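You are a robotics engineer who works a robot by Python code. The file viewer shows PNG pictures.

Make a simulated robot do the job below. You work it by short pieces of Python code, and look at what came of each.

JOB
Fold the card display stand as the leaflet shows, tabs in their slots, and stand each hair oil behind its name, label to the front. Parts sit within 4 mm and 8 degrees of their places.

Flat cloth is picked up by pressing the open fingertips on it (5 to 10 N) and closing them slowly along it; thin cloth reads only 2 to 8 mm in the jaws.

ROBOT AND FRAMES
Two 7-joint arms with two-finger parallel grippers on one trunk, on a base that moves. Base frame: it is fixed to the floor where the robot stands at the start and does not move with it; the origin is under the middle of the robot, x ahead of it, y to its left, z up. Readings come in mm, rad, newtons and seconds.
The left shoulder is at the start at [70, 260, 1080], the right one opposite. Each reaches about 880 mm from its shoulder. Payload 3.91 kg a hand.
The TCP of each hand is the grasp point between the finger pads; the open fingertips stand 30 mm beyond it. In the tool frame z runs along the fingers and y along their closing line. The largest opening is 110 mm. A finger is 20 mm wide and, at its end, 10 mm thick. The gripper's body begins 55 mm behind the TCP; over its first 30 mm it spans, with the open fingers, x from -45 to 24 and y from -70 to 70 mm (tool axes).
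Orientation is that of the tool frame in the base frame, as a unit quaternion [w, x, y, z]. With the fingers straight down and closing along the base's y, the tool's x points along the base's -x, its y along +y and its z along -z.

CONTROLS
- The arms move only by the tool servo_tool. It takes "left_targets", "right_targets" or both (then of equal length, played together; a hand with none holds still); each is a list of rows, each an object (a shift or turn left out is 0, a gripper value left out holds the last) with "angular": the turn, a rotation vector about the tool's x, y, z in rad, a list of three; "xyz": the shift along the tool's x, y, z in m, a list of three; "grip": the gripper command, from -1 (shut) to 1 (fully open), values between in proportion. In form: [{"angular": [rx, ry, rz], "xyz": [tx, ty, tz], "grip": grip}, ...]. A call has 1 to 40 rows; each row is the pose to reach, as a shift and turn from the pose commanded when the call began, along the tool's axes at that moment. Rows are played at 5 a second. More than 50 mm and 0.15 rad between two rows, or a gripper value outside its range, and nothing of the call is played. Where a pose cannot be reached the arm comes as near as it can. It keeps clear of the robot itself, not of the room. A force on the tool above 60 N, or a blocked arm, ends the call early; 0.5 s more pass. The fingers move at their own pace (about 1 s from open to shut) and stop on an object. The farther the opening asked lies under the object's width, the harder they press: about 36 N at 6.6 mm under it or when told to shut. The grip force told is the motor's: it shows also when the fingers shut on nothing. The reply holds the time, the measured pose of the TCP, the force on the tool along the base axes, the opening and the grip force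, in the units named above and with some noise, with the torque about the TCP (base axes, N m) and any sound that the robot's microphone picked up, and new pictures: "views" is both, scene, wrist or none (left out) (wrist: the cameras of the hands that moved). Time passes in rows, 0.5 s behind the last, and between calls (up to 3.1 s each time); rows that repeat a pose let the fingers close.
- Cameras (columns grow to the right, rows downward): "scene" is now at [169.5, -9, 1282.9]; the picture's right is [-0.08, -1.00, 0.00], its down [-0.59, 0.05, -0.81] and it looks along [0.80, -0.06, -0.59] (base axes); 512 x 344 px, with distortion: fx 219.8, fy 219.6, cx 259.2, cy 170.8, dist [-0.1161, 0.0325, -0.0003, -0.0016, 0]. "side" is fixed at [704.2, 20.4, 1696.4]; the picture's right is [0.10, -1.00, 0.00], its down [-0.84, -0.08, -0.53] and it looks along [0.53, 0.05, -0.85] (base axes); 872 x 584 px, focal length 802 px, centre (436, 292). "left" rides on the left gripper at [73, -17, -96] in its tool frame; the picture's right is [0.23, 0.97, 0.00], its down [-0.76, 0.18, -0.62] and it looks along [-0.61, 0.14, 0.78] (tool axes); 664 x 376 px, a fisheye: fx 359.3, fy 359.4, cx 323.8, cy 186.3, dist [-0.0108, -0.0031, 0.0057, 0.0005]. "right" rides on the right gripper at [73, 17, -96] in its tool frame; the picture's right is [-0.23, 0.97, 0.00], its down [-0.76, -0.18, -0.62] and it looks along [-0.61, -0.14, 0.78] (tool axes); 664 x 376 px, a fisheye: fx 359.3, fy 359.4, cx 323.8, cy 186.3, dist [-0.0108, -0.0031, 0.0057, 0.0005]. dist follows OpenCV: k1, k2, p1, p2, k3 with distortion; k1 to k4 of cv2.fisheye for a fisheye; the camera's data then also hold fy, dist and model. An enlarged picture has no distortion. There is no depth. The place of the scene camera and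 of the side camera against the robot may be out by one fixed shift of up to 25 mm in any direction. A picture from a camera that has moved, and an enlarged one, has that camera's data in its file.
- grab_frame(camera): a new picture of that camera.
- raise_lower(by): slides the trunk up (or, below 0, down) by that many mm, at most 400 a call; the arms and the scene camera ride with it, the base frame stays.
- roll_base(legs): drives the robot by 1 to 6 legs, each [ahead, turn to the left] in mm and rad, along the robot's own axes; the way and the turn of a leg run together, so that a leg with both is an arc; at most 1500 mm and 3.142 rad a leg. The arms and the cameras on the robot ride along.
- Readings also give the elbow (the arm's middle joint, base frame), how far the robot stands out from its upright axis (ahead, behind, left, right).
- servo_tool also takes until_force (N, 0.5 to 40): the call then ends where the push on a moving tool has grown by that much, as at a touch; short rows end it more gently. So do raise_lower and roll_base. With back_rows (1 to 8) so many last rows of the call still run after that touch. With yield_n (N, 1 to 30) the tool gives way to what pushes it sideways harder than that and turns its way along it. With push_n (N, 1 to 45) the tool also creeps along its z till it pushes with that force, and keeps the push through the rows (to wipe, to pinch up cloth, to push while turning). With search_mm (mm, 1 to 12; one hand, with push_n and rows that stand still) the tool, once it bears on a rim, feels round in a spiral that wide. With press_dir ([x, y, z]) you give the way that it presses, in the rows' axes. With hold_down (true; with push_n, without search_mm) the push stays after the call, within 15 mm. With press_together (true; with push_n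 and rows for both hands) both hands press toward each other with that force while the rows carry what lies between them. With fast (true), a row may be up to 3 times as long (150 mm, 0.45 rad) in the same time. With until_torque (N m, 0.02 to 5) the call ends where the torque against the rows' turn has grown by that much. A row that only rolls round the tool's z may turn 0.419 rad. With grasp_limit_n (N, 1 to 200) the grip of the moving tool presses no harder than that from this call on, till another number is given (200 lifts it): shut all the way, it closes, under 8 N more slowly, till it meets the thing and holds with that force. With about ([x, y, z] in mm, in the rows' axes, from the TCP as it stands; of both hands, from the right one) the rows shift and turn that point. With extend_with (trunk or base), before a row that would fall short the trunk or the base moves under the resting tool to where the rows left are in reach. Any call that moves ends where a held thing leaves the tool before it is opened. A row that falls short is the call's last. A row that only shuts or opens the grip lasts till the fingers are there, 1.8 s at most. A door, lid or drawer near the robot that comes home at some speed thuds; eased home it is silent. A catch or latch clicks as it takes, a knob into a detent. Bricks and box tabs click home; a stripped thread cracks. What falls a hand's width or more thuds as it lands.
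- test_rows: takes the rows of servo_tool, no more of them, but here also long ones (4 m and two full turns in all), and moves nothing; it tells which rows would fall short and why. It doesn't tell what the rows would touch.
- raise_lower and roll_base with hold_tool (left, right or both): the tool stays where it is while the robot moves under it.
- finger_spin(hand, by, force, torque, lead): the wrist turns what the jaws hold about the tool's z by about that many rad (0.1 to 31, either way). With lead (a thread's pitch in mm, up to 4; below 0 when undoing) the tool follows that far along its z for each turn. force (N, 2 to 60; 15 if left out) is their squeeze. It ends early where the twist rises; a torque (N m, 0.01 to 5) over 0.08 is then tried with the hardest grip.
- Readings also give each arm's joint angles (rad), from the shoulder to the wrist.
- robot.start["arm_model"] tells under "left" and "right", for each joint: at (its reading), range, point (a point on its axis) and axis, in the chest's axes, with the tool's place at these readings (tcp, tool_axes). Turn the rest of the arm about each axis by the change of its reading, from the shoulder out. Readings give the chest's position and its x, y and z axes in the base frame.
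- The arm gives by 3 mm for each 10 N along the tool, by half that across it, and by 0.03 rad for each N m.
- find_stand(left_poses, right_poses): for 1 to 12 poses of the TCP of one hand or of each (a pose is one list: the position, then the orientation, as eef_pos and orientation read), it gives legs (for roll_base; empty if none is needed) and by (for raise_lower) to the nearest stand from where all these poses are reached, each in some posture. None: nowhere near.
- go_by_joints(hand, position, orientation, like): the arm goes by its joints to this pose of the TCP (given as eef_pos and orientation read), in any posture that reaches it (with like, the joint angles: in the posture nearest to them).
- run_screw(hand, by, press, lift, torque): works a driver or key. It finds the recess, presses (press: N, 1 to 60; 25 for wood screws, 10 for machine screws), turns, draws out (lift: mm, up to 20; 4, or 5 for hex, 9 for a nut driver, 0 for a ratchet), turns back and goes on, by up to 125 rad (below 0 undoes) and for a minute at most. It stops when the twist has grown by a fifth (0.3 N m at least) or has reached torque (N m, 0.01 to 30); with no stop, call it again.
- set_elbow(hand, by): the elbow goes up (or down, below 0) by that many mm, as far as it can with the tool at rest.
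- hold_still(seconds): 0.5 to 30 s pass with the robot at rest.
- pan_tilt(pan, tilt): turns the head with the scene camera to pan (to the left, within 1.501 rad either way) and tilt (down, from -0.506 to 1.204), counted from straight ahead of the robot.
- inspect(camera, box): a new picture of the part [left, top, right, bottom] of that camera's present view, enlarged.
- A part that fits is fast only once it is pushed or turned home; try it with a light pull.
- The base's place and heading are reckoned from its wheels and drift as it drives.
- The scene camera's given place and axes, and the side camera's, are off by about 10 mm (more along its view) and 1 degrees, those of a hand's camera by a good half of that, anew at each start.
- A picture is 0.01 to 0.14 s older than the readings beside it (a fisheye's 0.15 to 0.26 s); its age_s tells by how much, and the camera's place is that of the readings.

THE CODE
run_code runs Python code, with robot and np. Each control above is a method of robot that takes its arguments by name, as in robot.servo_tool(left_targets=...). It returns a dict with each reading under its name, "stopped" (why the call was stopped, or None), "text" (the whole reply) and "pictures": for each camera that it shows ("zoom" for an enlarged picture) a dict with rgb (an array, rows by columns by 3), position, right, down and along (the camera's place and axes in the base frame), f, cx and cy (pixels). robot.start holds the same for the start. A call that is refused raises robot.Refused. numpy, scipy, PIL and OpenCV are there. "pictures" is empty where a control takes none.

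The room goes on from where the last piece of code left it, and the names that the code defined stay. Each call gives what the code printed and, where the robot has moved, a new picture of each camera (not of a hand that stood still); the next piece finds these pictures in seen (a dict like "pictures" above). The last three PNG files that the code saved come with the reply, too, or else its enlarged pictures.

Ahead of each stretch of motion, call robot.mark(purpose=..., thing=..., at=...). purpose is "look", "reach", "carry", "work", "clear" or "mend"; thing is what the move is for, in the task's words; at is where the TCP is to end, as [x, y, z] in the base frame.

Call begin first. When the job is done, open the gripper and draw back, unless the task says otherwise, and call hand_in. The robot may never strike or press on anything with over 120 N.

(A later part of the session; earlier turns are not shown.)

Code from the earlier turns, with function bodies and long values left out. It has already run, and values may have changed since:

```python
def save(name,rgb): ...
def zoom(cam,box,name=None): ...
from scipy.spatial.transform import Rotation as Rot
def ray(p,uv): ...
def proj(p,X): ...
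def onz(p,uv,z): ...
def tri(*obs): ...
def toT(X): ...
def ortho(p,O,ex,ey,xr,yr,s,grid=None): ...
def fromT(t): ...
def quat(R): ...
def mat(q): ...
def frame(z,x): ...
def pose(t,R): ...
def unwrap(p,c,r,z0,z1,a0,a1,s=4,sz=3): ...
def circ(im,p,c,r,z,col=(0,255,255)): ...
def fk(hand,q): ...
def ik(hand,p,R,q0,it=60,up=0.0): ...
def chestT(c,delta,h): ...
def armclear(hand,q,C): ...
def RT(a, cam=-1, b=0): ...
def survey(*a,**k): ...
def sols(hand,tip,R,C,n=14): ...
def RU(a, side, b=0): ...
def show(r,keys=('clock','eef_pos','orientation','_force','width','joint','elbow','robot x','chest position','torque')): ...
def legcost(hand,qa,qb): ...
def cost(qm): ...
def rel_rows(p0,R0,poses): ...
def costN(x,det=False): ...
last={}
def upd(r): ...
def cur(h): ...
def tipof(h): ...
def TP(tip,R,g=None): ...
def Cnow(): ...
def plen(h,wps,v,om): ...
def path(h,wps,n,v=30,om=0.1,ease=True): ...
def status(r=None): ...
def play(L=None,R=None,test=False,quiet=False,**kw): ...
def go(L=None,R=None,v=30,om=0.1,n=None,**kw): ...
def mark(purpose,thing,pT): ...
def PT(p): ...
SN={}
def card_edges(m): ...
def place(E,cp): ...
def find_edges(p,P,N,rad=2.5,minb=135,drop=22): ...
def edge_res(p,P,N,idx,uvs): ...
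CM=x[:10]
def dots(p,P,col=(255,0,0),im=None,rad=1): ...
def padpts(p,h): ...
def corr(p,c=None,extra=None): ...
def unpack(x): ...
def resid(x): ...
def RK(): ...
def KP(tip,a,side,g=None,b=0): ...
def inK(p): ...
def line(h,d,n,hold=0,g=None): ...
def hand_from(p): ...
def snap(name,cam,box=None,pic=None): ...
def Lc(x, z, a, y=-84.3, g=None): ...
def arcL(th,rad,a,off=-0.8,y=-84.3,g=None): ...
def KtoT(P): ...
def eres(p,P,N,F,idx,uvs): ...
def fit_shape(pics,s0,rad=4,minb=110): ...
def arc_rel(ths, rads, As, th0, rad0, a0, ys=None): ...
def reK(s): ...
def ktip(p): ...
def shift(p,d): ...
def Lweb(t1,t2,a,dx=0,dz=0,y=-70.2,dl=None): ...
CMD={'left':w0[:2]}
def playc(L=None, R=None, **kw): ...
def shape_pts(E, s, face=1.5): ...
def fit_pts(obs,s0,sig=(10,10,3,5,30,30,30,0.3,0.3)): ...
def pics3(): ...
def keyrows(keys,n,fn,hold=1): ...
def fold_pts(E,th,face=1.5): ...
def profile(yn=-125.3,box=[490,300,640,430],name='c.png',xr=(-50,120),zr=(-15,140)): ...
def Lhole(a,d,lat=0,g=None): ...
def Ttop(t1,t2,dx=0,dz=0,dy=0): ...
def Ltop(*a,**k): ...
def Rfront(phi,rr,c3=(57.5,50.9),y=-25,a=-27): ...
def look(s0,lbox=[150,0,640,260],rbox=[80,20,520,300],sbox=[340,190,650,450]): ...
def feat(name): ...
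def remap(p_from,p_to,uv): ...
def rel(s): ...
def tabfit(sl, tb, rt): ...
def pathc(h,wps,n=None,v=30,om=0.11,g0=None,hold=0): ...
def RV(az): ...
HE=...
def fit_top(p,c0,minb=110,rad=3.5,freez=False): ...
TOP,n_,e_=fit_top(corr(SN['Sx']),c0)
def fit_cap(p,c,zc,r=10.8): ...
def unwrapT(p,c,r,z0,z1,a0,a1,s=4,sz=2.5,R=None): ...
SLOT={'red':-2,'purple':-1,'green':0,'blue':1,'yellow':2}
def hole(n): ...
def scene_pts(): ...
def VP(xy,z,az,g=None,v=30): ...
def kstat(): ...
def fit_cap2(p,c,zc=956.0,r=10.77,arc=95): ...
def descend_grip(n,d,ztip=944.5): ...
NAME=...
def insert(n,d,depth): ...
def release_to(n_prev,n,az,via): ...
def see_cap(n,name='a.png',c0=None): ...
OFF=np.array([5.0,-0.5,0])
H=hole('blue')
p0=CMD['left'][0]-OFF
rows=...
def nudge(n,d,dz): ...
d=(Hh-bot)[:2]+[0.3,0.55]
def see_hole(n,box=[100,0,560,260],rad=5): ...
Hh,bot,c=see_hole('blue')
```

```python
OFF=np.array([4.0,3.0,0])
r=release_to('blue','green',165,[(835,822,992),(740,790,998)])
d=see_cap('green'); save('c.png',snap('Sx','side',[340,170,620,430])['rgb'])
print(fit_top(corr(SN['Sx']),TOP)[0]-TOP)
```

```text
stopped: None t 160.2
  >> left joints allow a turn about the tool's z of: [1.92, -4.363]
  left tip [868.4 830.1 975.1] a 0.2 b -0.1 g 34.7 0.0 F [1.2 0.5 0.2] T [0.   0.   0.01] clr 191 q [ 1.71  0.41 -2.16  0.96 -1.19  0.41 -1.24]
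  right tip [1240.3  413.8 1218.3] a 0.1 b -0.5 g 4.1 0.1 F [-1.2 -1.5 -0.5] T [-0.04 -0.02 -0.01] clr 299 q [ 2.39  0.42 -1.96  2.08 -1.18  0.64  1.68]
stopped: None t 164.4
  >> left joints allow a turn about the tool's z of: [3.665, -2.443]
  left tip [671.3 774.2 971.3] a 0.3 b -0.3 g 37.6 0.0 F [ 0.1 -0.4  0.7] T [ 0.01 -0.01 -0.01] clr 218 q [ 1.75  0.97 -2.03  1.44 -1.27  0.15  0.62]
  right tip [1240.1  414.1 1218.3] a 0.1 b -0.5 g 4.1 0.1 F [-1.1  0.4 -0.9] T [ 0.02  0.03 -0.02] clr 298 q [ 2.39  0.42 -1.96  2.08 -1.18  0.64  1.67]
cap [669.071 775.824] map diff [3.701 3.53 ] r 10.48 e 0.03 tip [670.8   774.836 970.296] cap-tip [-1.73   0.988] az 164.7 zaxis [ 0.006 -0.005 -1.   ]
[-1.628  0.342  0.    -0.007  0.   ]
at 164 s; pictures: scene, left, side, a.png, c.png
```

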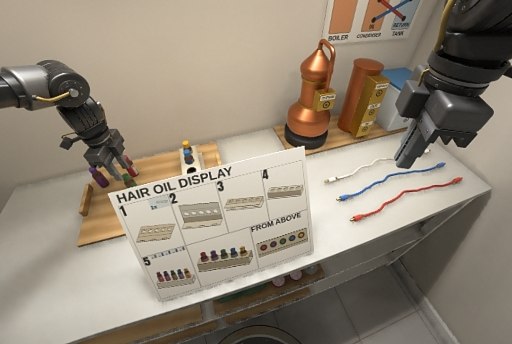

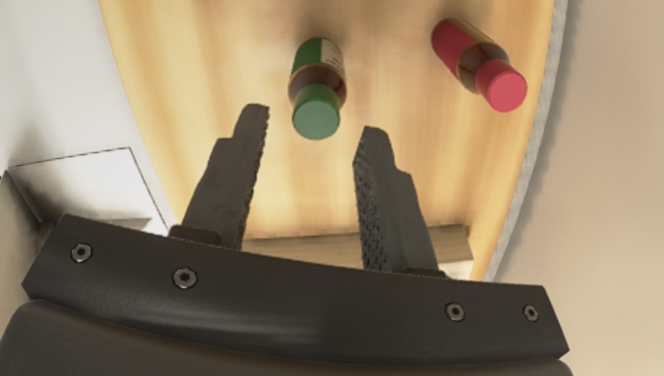

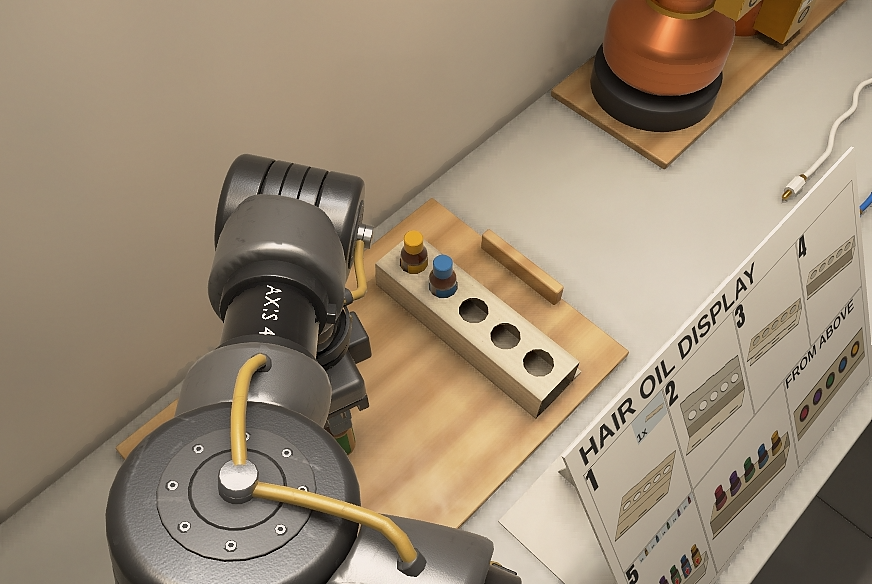

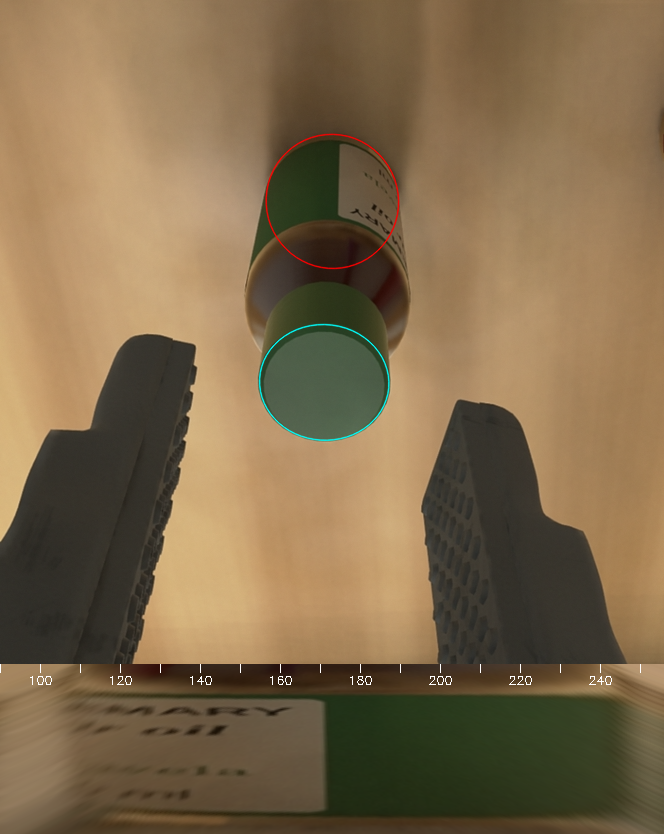

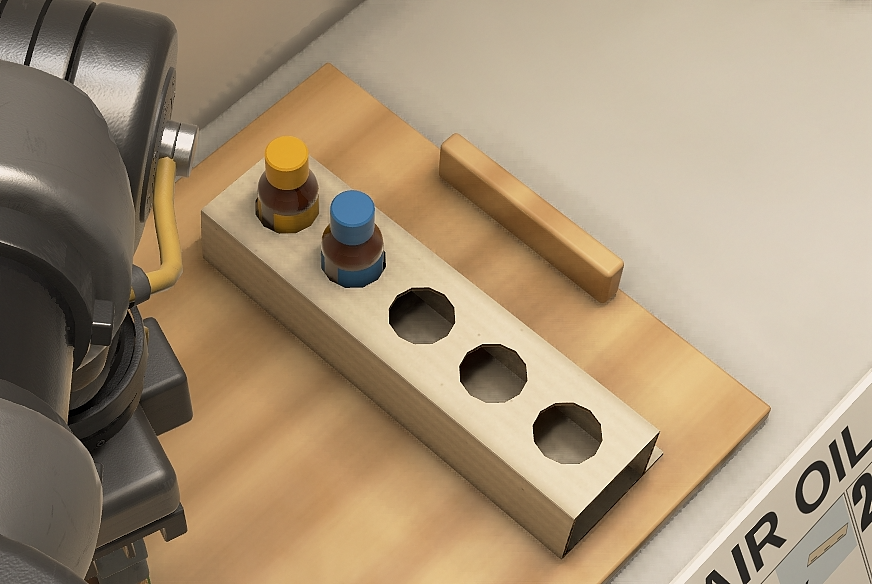

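```python
TOP=fit_top(corr(SN['Sx']),TOP)[0]
r=descend_grip('green',np.array([-1.5,1.0]))
assert 19<last['left_width']<22.5
OFF=np.array([4.2,3.6,0])
H=hole('green'); p0=CMD['left'][0]-OFF
rows=pathc('left',[VP(p0+[3,0,0],970,163,None,14),VP((720,773),1002,132),VP((800,774),1010,85),VP(H+[-8,-2,0],1004,55.5,None,20),VP(H,993.5,53.3,None,7)],hold=2,om=0.135)
mark('carry',NAME['green'],VP(H,947,53.3)[0])
r=playc(rows)
OFF=np.array([5.0,1.5,0]); Hh,bot,c=see_hole('green')
```

```text
stopped: None t 166.6
  >> left joints allow a turn about the tool's z of: [3.665, -2.443]
  left tip [669.  776.1 945. ] a 0.3 b -0.5 g 20.6 18.0 F [-0.4  0.2  0.2] T [-0.04  0.    0.03] clr 220 q [ 1.69  0.96 -2.03  1.41 -1.23  0.13  0.61]
  right tip [1240.1  414.  1218.3] a 0.1 b -0.5 g 4.1 0.1 F [0.6 0.4 0.7] T [-0.03  0.02  0.04] clr 299 q [ 2.39  0.42 -1.96  2.08 -1.18  0.64  1.67]
stopped: None t 171.1
  >> left joints allow a turn about the tool's z of: [2.094, -4.014]
  left tip [870.4 780.7 995.2] a 0.2 b 0.0 g 20.6 17.8 F [-0.2  0.1 -0.7] T [-0.03  0.01 -0.01] clr 217 q [ 1.84  0.49 -2.22  1.34 -1.11  0.34 -0.95]
  right tip [1240.1  414.2 1218.3] a 0.1 b -0.5 g 4.1 0.0 F [ 0.2 -0.1 -0.2] T [-0.01  0.02  0.01] clr 298 q [ 2.39  0.42 -1.96  2.08 -1.18  0.64  1.68]
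top [ 4.402 -0.404 -1.673 -0.006  0.   ] 31 0.18915695405660765 hole [869.487 780.016 915.727] bottom on axis [870.016 781.032 923.483] hole-bottom [-0.529 -1.016 -7.756] zaxis [ 0.004  0.003 -1.   ] az 52.9 front 3.8
at 171 s; pictures: scene, left, side, a.png, b.png
```

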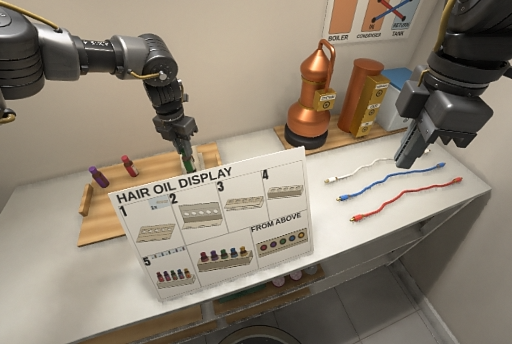

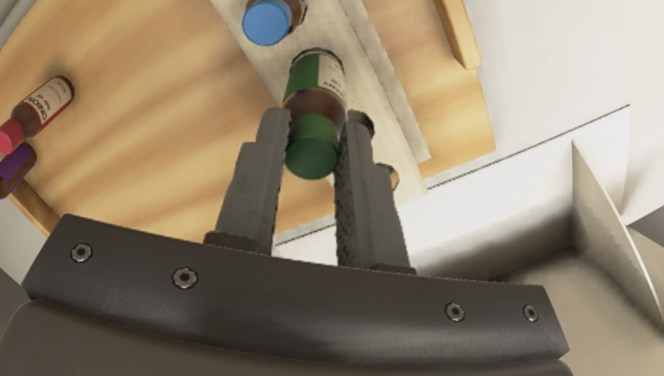

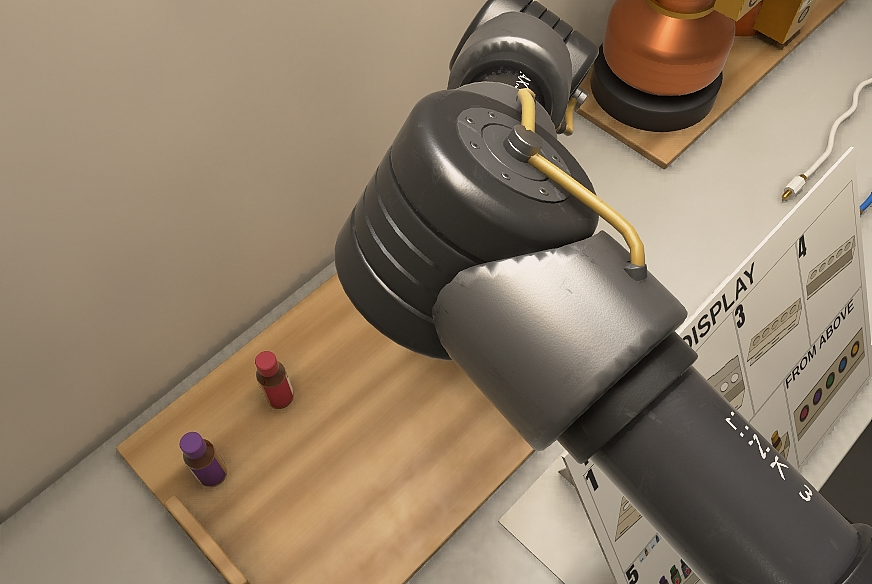

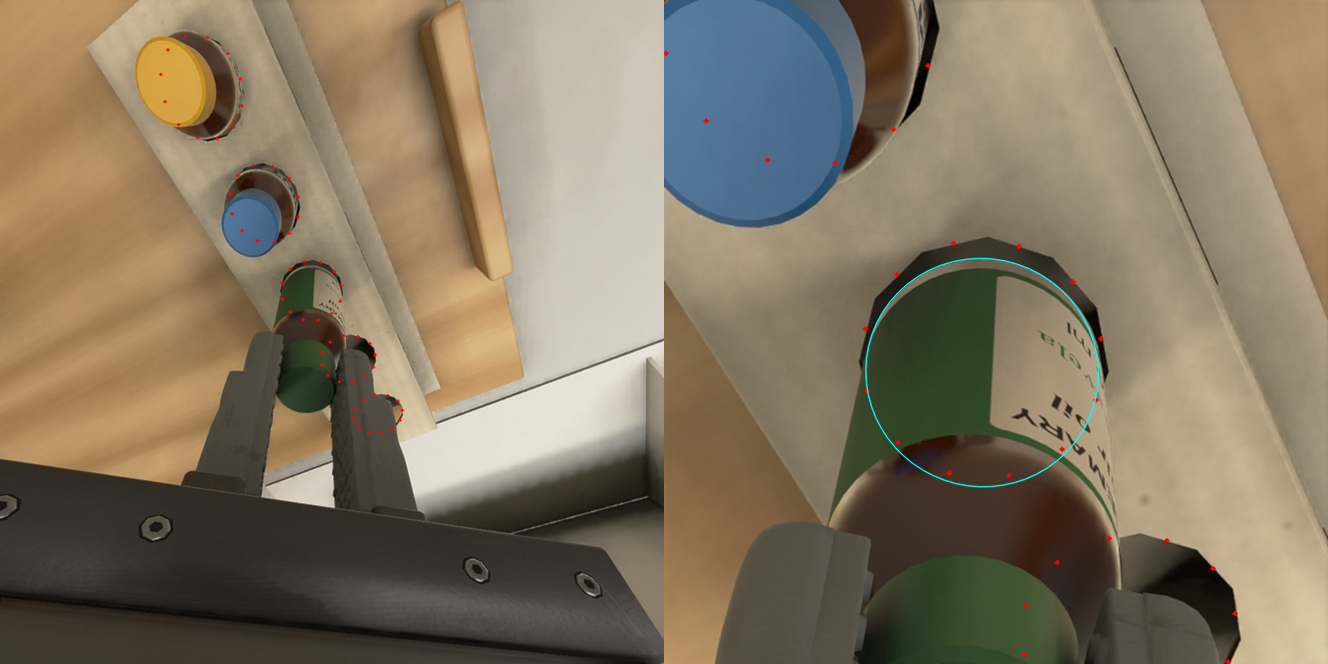

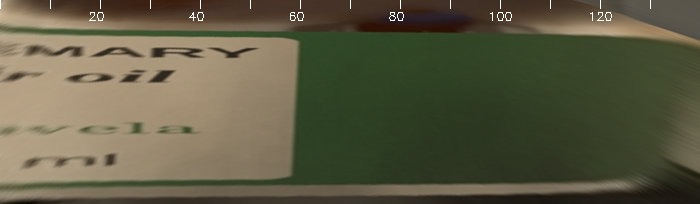

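```python
r=insert('green',(-0.4,-0.8),47.5)
print(r['stopped'])
Hh,bot,c=see_hole('green')
```

```text
stopped: stopped in row 16 (left hand): the force on the tool changed by as much as was asked; the commanded pose now lies on the row's line, as far along as the tool got t 174.8
  >> left joints allow a turn about the tool's z of: [2.094, -4.189]
  >> stopped in row 16 (left hand): the force on the tool changed by as much as was asked; the commanded pose now lies on the row's line, as far along as the tool got
  left tip [871.  781.6 947.7] a 0.1 b -0.1 g 20.6 18.3 F [-0.3 -1.8  0. ] T [-0.03  0.04 -0.01] clr 194 q [ 1.72  0.49 -2.16  1.29 -1.1   0.26 -0.98]
  right tip [1240.3  414.  1218.2] a 0.1 b -0.5 g 4.1 0.0 F [ 0.1 -0.2  0.4] T [0.04 0.   0.  ] clr 298 q [ 2.39  0.42 -1.96  2.08 -1.18  0.64  1.68]
stopped in row 16 (left hand): the force on the tool changed by as much as was asked; the commanded pose now lies on the row's line, as far along as the tool got
top [ 4.79   0.945 -0.825 -0.006  0.   ] 22 0.2380079165682616 hole [869.876 781.366 916.575] bottom on axis [870.378 780.551 876.815] hole-bottom [-0.503  0.815 39.76 ] zaxis [ 0.003  0.001 -1.   ] az 52.9 front 3.8
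at 175 s; pictures: scene, left, side, a.png, b.png
```

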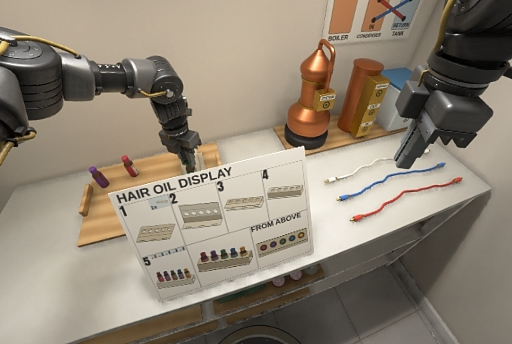

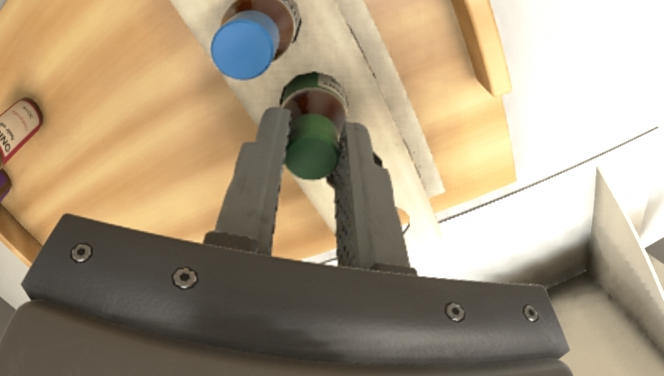

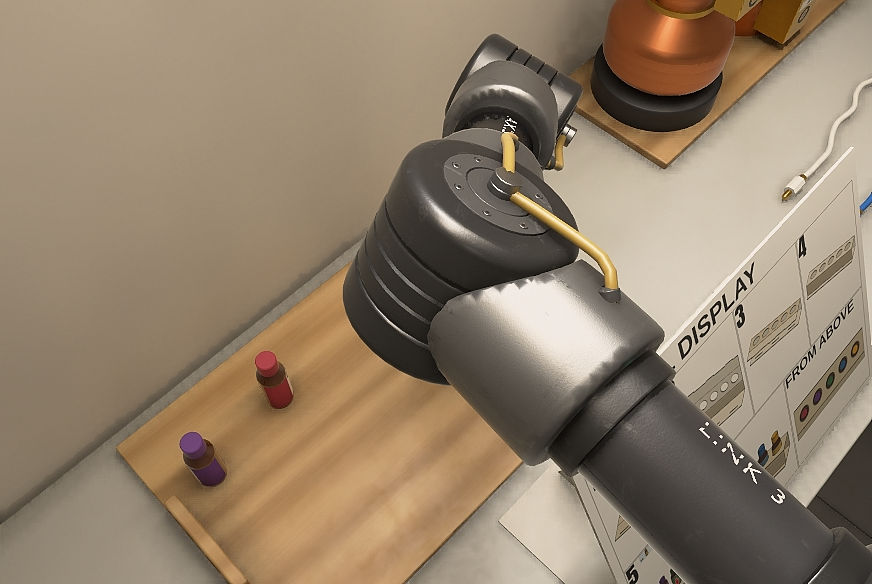

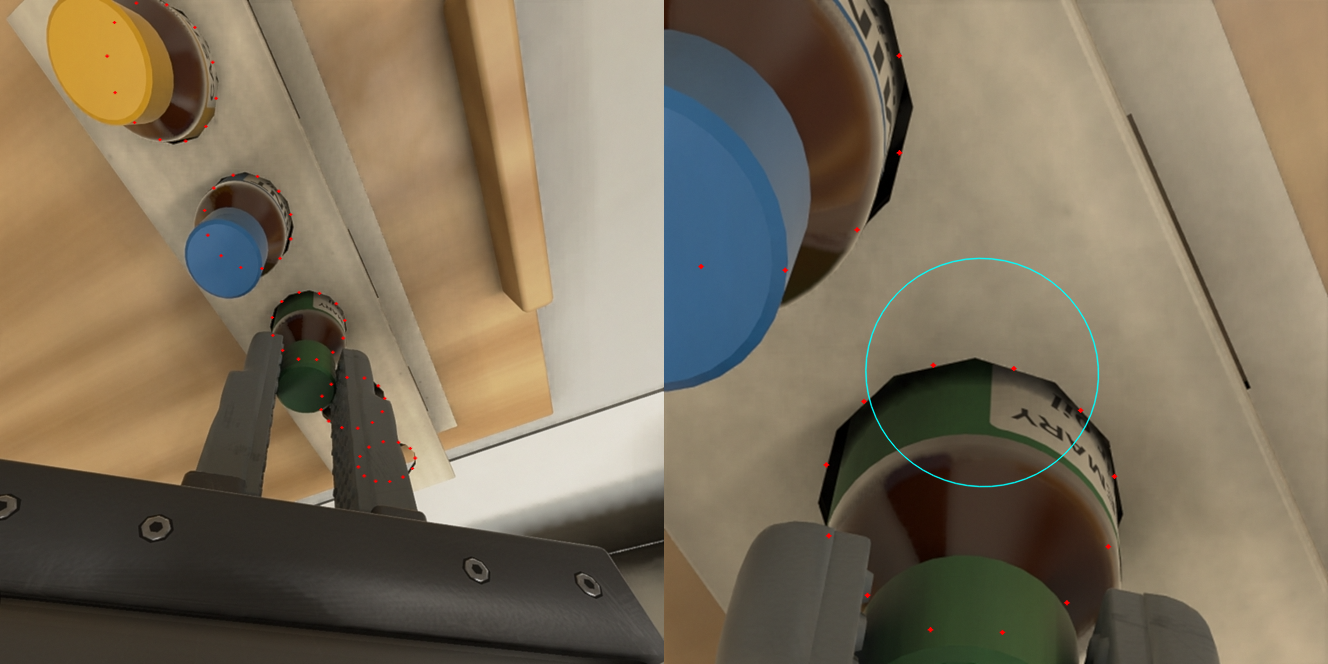

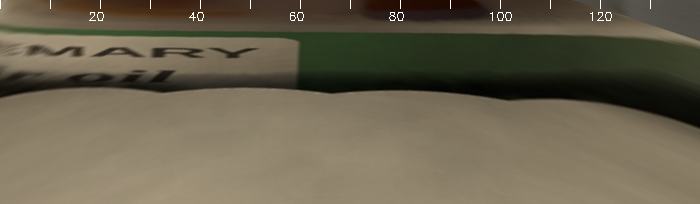

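```python
OFF=np.array([4.0,3.0,0]); r=release_to('green','purple',185,[(790,768,1000),(630,790,1002)])
d=see_cap('purple')
```

```text
stopped: None t 176.5
  >> left joints allow a turn about the tool's z of: [2.094, -4.014]
  left tip [871.5 781.1 975.9] a 0.2 b -0.3 g 34.4 0.0 F [ 0.6 -1.   0.4] T [0.04 0.03 0.04] clr 207 q [ 1.77  0.5  -2.15  1.3  -1.15  0.3  -0.98]
  right tip [1240.4  414.1 1218.1] a 0.1 b -0.5 g 4.1 0.0 F [ 0.1 -0.2 -0.4] T [-0.02 -0.01  0.05] clr 298 q [ 2.39  0.42 -1.96  2.08 -1.18  0.64  1.68]
stopped: None t 181.3
  >> left joints allow a turn about the tool's z of: [3.665, -2.618]
  left tip [551.6 840.3 966.9] a 0.4 b -0.6 g 37.7 0.1 F [ 0.8  0.2 -0.3] T [ 0.02  0.01 -0.02] clr 231 q [ 1.66  0.92 -2.06  0.81 -1.3   0.33  0.42]
  right tip [1240.1  414.  1218.2] a 0.1 b -0.5 g 4.1 0.0 F [ 0.8 -0.3  0.7] T [-0.02 -0.01 -0.02] clr 300 q [ 2.39  0.42 -1.96  2.08 -1.18  0.64  1.68]
cap [552.188 840.979] map diff [6.996 4.304] r 10.55 e 0.01 tip [553.485 839.638 966.883] cap-tip [-1.297  1.341] az 184.8 zaxis [ 0.007 -0.009 -1.   ]
at 181 s; pictures: scene, left, side, a.png
```

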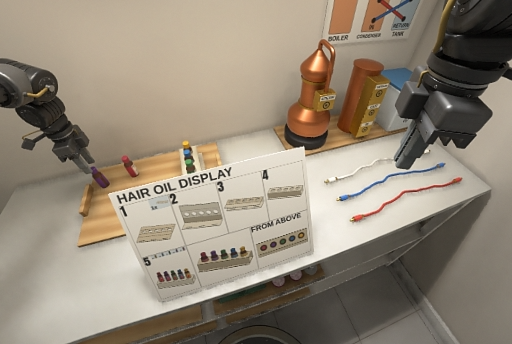

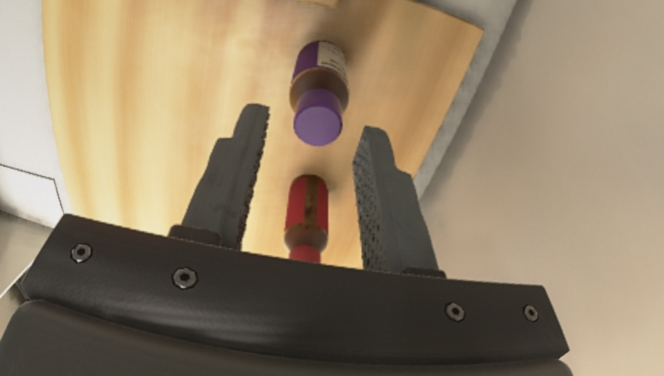

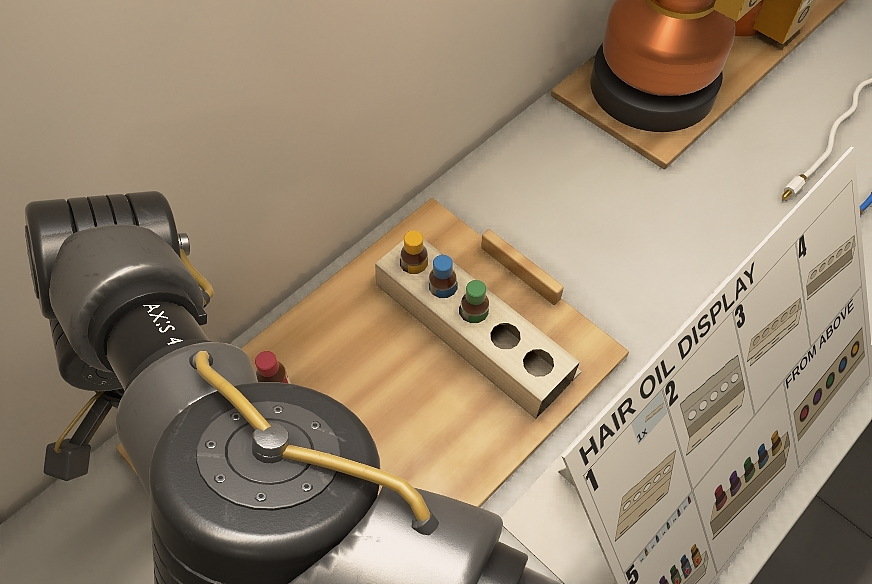

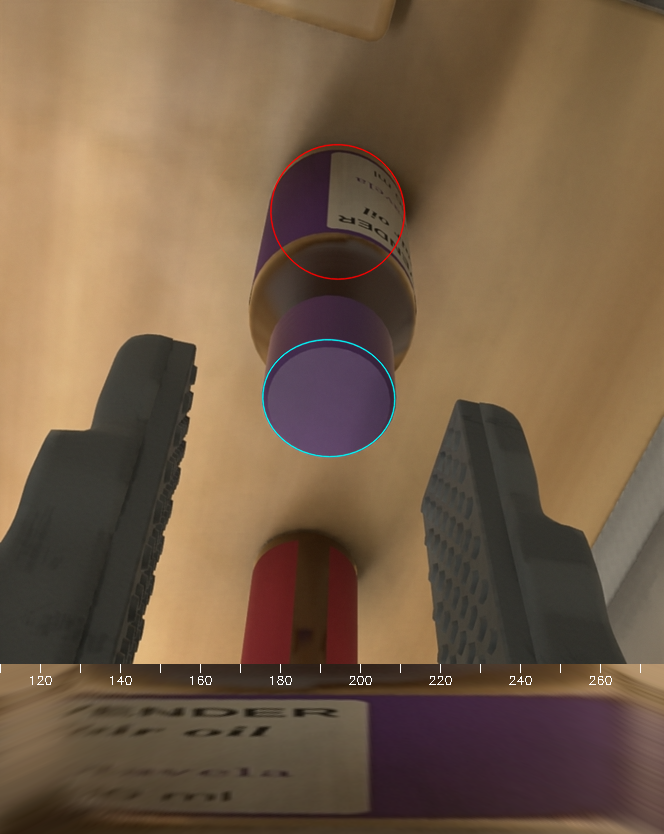

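```python
T2=fit_top(corr(snap('Sx','side',[340,170,620,430])),TOP); print(T2, TOP)
print(CMD['left'])
ps=[];Rs=[]
for i in range(8):
    snap('tmp','left'); t,R=SN['tmp']['hands']['left'][0]; ps.append(t); Rs.append(R)
print(np.array(ps)); print(Rot.from_matrix(Rs).mean().as_matrix())
```

```text
(array([865.129, 780.411, 917.4  ,   0.072,   0.987]), 48, np.float64(0.13826014935572734)) [865.085 780.421 917.4     0.073   0.987]
(array([ 549.192,  839.675, 1000.   ]), array([[-0.996, -0.087,  0.   ],
       [-0.087,  0.996,  0.   ],
       [-0.   ,  0.   , -1.   ]]))
[[553.284 839.902 996.881]
 [553.284 839.902 996.881]
 [553.284 839.902 996.881]
 [553.284 839.902 996.881]
 [553.284 839.902 996.881]
 [553.284 839.902 996.881]
 [553.284 839.902 996.881]
 [553.284 839.902 996.881]]
[[-0.996 -0.084  0.007]
 [-0.084  0.996 -0.009]
 [-0.006 -0.009 -1.   ]]
at 181 s; pictures: 297_zoom.png
```

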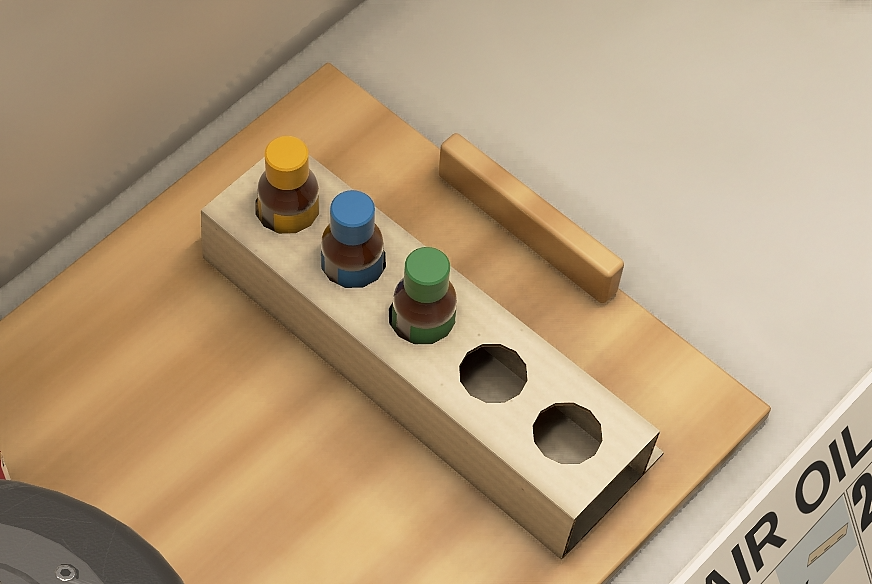

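```python
TOP=T2[0]
CMD['left']=(np.array([551.0,839.8,998.2]),CMD['left'][1])
n='purple'; az=185; azp=42.2
r=descend_grip(n,np.array([-1.0,1.2])); assert 19<last['left_width']<22.5
OFF=np.array([4.2,3.2,0]); H=hole(n); p0=CMD['left'][0]-OFF; print(H,p0)
rows=pathc('left',[VP(p0+[1,-2,0],970,az,None,14),VP((590,785),1002,160,None,28),VP((760,735),1010,80,None,30),VP(H+[-8,-2,0],1004,azp+2,None,20),VP(H,993.5,azp,None,7)],hold=2,om=0.135)
print(len(rows))
mark('carry',NAME[n],VP(H,947,azp)[0]); r=playc(rows)
OFF=np.array([5.0,1.5,0]); Hh,bot,c=see_hole(n)
```

```text
stopped: None t 183.4
  >> left joints allow a turn about the tool's z of: [3.665, -2.793]
  left tip [550.5 841.2 944.7] a 0.5 b -0.3 g 20.4 17.6 F [-0.7  0.8  0.6] T [ 0.02 -0.07  0.02] clr 222 q [ 1.6   0.91 -2.05  0.77 -1.25  0.35  0.42]
  right tip [1240.8  415.7 1218.4] a 0.1 b -0.5 g 4.1 0.1 F [-0.4 -0.9  0. ] T [ 0.03 -0.03  0.01] clr 300 q [ 2.39  0.42 -1.96  2.08 -1.18  0.64  1.68]
[868.532 733.48  917.4  ] [545.8 837.8 974.5]
27
stopped: None t 188.9
  >> left joints allow a turn about the tool's z of: [2.094, -4.014]
  left tip [871.  734.6 994. ] a 0.4 b -0.1 g 20.4 17.7 F [-0.  -0.4 -0.3] T [ 0.03 -0.02  0.01] clr 168 q [ 1.83  0.57 -2.12  1.57 -1.16  0.22 -1.  ]
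  right tip [1241.   415.9 1218.3] a 0.1 b -0.5 g 4.1 0.1 F [ 0.2  0.3 -0.1] T [0.02 0.01 0.02] clr 300 q [ 2.39  0.42 -1.96  2.08 -1.18  0.64  1.67]
top [ 3.89   1.    -1.75  -0.005  0.   ] 32 0.09301317443835412 hole [872.167 734.463 915.65 ] bottom on axis [870.773 733.511 922.89 ] hole-bottom [ 1.394  0.951 -7.24 ] zaxis [ 0.008 -0.    -1.   ] az 41.9 front 3.8
at 189 s; pictures: scene, left, side, a.png, b.png
```

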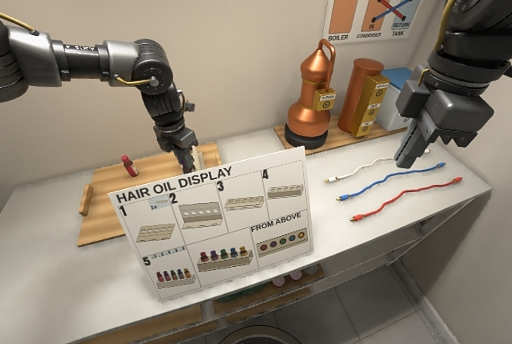

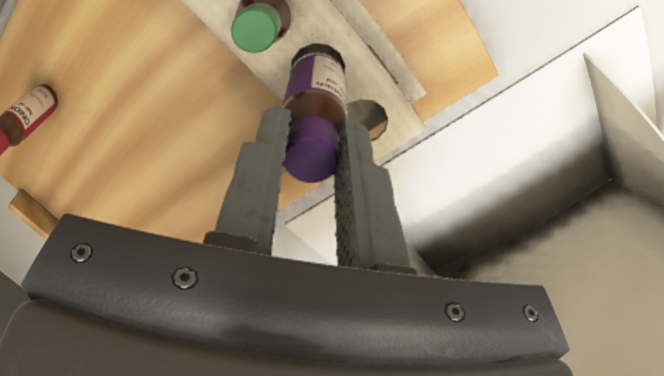

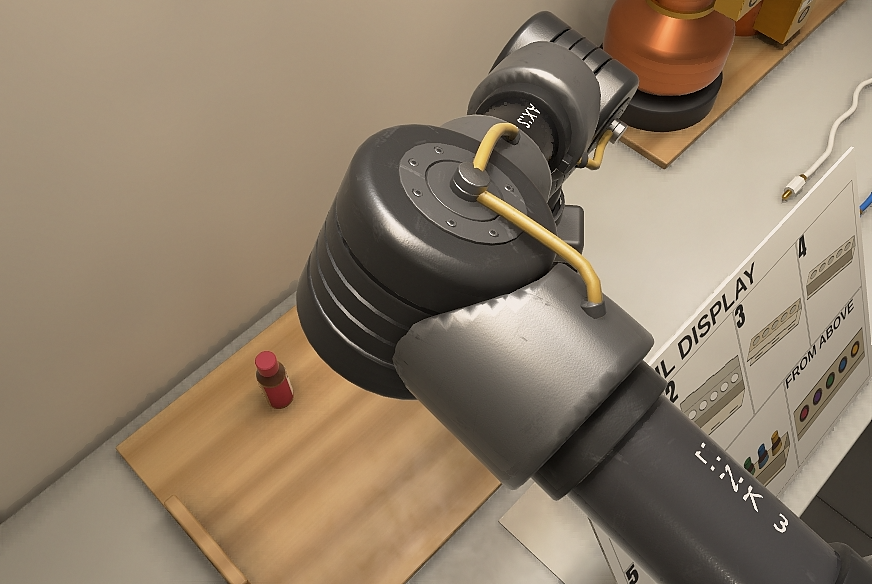

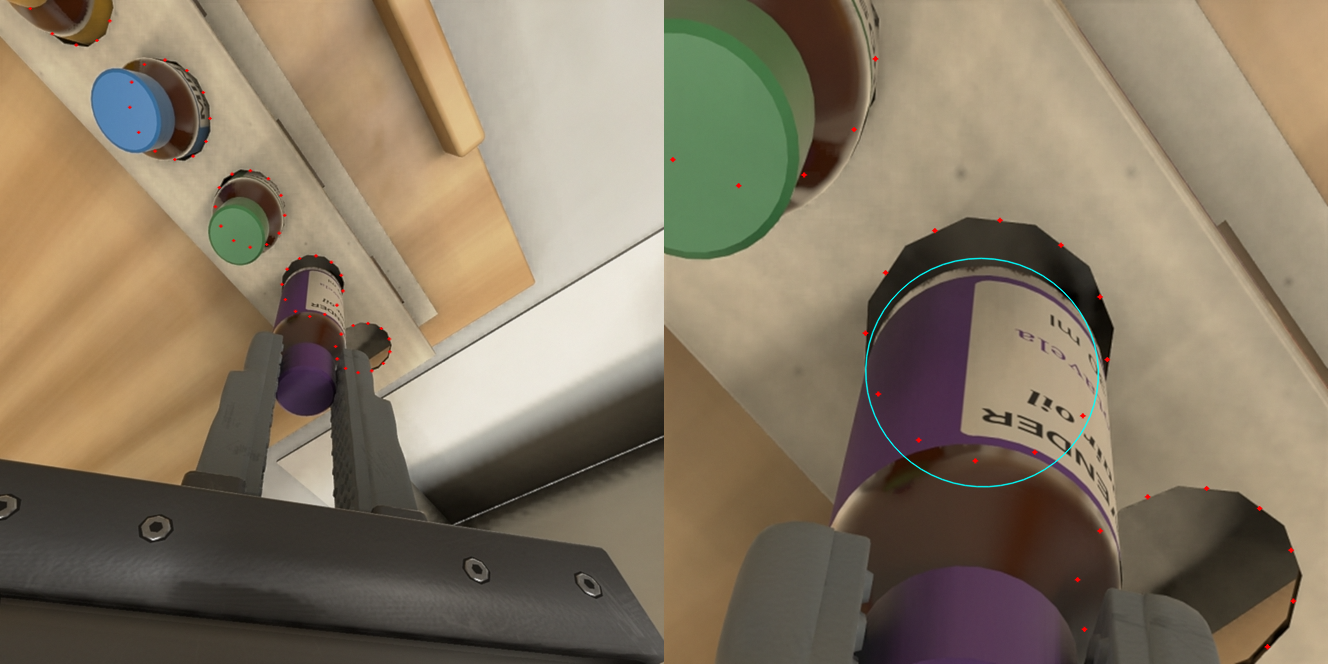

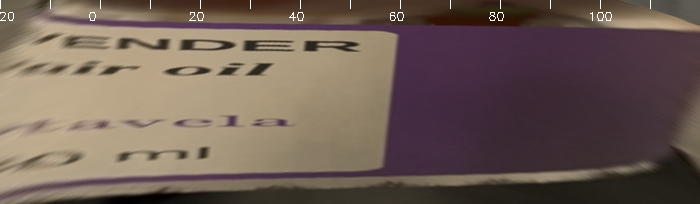

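```python
r=insert('purple',(1.6,1.1),48.5)
Hh,bot,c=see_hole('purple')
```

```text
stopped: stopped in row 16 (left hand): the force on the tool changed by as much as was asked; the commanded pose now lies on the row's line, as far along as the tool got t 192.7
  >> left joints allow a turn about the tool's z of: [2.094, -4.189]
  >> stopped in row 16 (left hand): the force on the tool changed by as much as was asked; the commanded pose now lies on the row's line, as far along as the tool got
  left tip [874.3 735.4 946.6] a 0.3 b -0.2 g 20.4 17.2 F [-0.3 -0.7  0.8] T [-0.04  0.03  0.01] clr 168 q [ 1.74  0.55 -2.13  1.52 -1.1   0.17 -1.03]
  right tip [1241.   415.9 1218.1] a 0.1 b -0.5 g 4.1 0.1 F [-0.   0.9  0.6] T [0.03 0.01 0.01] clr 300 q [ 2.39  0.42 -1.96  2.08 -1.18  0.64  1.67]
top [ 6.499  0.519 -0.508 -0.007  0.   ] 25 0.14276683757216455 hole [874.723 733.978 916.892] bottom on axis [875.406 734.142 875.914] hole-bottom [-0.683 -0.164 40.978] zaxis [ 0.008 -0.002 -1.   ] az 41.8 front 3.8
at 193 s; pictures: scene, left, side, a.png, b.png
```

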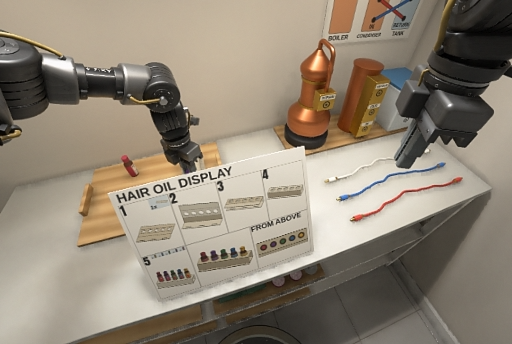

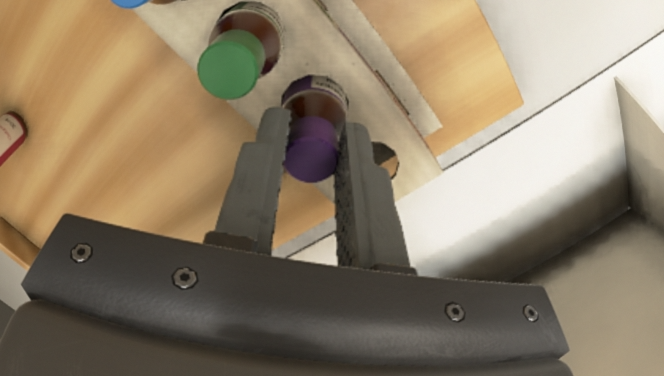

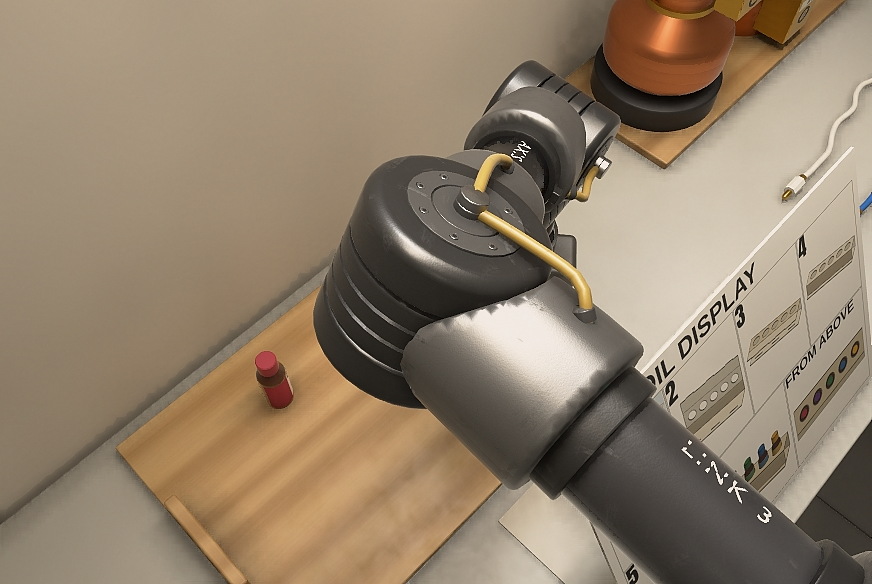

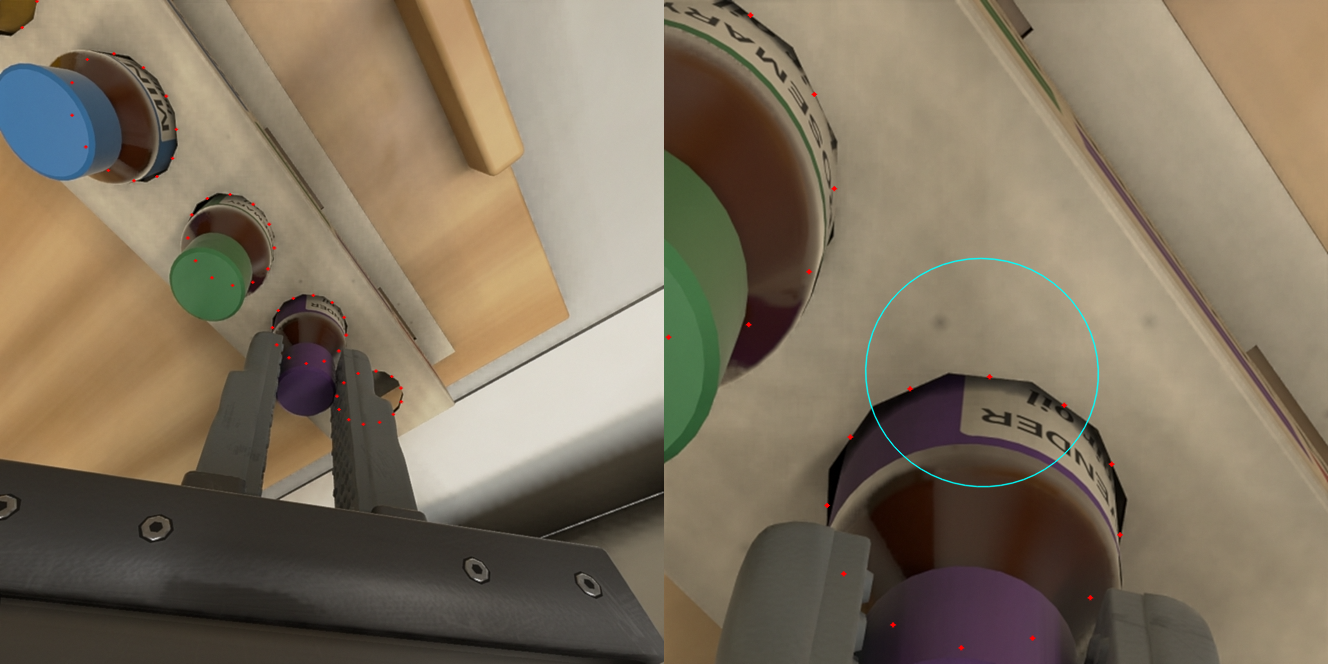

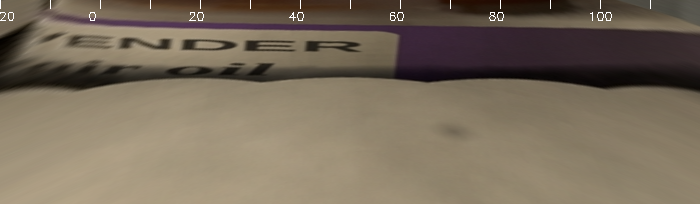

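```python
OFF=np.array([3.0,2.5,0]); r=release_to('purple','red',28,[(820,745,998),(710,825,1000)])
d=see_cap('red')
T2=fit_top(corr(snap('Sx','side',[340,170,620,430])),TOP); print(T2, TOP)
```

```text
stopped: None t 194.3
  >> left joints allow a turn about the tool's z of: [2.094, -4.014]
  left tip [872.6 734.5 975. ] a 0.4 b -0.1 g 34.7 0.1 F [-0.5 -0.7  0.2] T [-0.03  0.03  0.01] clr 168 q [ 1.79  0.56 -2.11  1.54 -1.14  0.2  -1.02]
  right tip [1241.   415.6 1218.3] a 0.1 b -0.5 g 4.1 0.0 F [-1.   0.3  0.3] T [ 0.    0.04 -0.01] clr 300 q [ 2.39  0.42 -1.96  2.08 -1.18  0.64  1.67]
stopped: None t 197.3
  >> left joints allow a turn about the tool's z of: [1.047, -5.236]
  left tip [653.5 862.8 968.6] a 0.2 b -0.3 g 37.5 0.0 F [-0.6  0.1 -0.2] T [ 0.02  0.01 -0.03] clr 205 q [ 1.7   0.72 -2.23  0.84 -1.2   0.45 -2.07]
  right tip [1240.8  416.2 1218.4] a 0.1 b -0.5 g 4.1 0.0 F [ 0.1 -0.7 -0.1] T [-0.05 -0.04  0.01] clr 298 q [ 2.39  0.42 -1.96  2.08 -1.18  0.64  1.67]
cap [656.411 863.844] map diff [6.821 2.838] r 10.63 e 0.04 tip [652.88  861.331 967.362] cap-tip [3.531 2.513] az 27.4 zaxis [ 0.002 -0.004 -1.   ]
(array([865.151, 780.421, 917.4  ,   0.072,   0.987]), 43, np.float64(0.17779153914015736)) [865.129 780.411 917.4     0.072   0.987]
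at 197 s; pictures: scene, left, side, a.png
```

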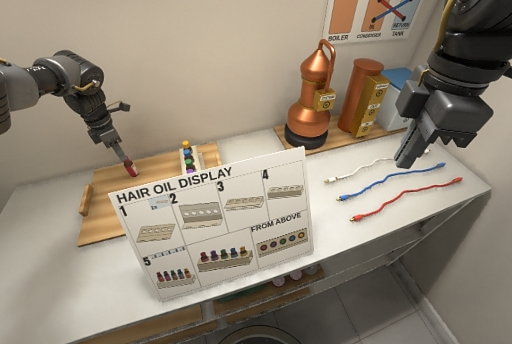

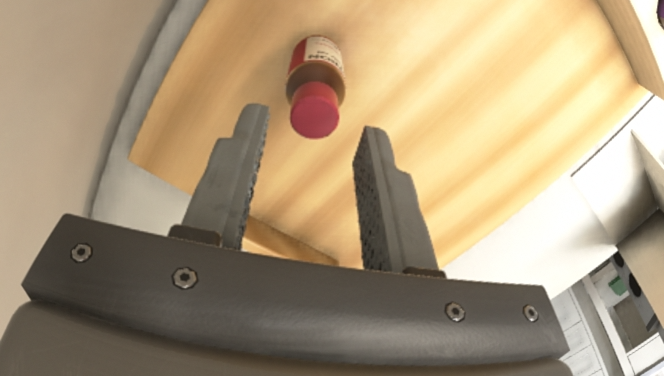

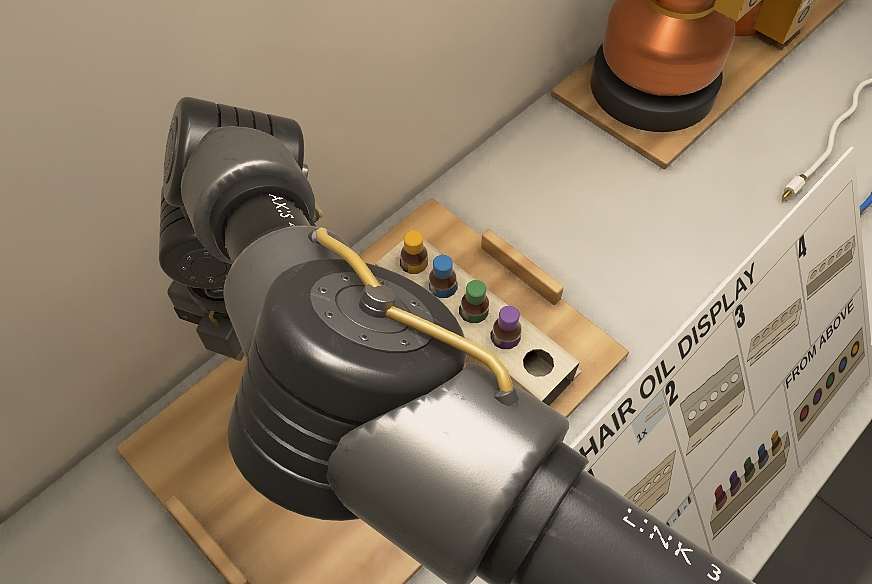

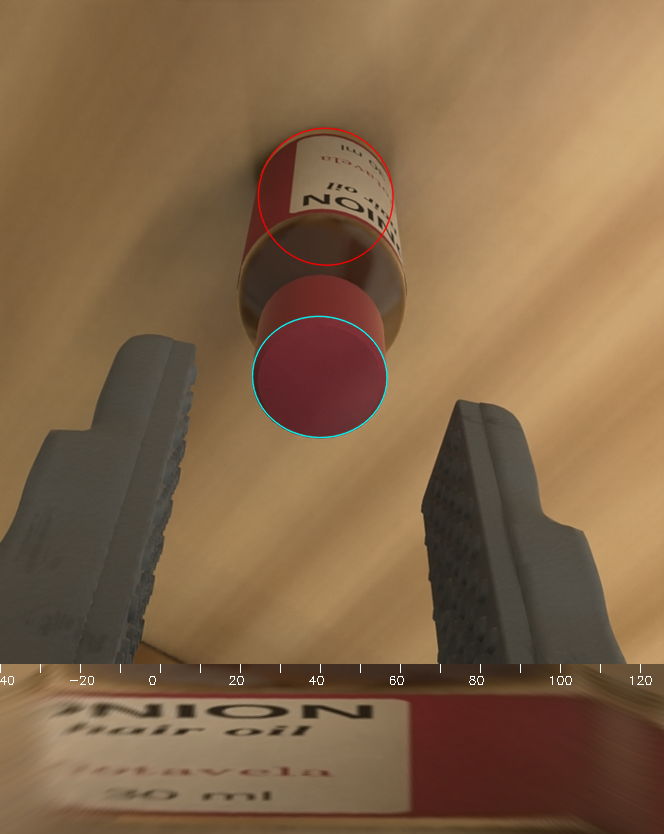

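```python
TOP=T2[0]
p,R=CMD['left']; CMD['left']=(p+[0.3,-1.0,-1.5],R)
n='red'; az=28; azp=24.8
r=descend_grip(n,d); assert 19<last['left_width']<22.5
OFF=np.array([5.0,2.8,0]); H=hole(n); p0=CMD['left'][0]-OFF; print(H,p0)
rows=pathc('left',[VP(p0+[2,-2,0],970,az,None,14),VP((700,805),1000,27,None,28),VP((800,698),1009,25.5,None,30),VP(H+[-8,-1,0],1004,azp,None,20),VP(H,993.5,azp,None,7)],hold=2,om=0.135)
print(len(rows))
mark('carry',NAME[n],VP(H,947,azp)[0]); r=playc(rows)
OFF=np.array([5.0,1.5,0]); Hh,bot,c=see_hole(n)
```

```text
stopped: None t 199.2
  >> left joints allow a turn about the tool's z of: [1.047, -5.411]
  left tip [656.7 866.  944.4] a 0.0 b -0.4 g 20.8 16.9 F [ 0.1 -1.1 -0.4] T [-0.04 -0.01  0.03] clr 189 q [ 1.64  0.69 -2.23  0.78 -1.16  0.47 -2.07]
  right tip [1241.   415.9 1218.2] a 0.1 b -0.5 g 4.1 0.1 F [-0.9 -0.1 -0.3] T [ 0.02  0.01 -0.01] clr 298 q [ 2.39  0.42 -1.96  2.08 -1.18  0.64  1.67]
[871.959 686.56  917.4  ] [651.421 862.22  974.5  ]
19
stopped: None t 203.1
  >> left joints allow a turn about the tool's z of: [1.92, -4.189]
  left tip [875.8 687.5 996. ] a 0.3 b -0.1 g 20.7 17.2 F [ 0.2 -0.2 -1. ] T [ 0.01 -0.01  0.  ] clr 122 q [ 1.8   0.61 -2.01  1.76 -1.23  0.13 -1.16]
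  right tip [1241.   416.1 1218.2] a 0.1 b -0.5 g 4.1 0.1 F [-0.2 -0.5 -0.2] T [ 0.01 -0.01 -0.02] clr 300 q [ 2.39  0.42 -1.96  2.08 -1.19  0.64  1.67]
top [ 3.795  1.527 -0.654 -0.006  0.   ] 29 0.17616239938706976 hole [875.164 688.046 916.746] bottom on axis [874.634 687.553 924.179] hole-bottom [ 0.53   0.492 -7.433] zaxis [ 0.003 -0.001 -1.   ] az 24.6 front 3.8
at 203 s; pictures: scene, left, side, a.png, b.png
```

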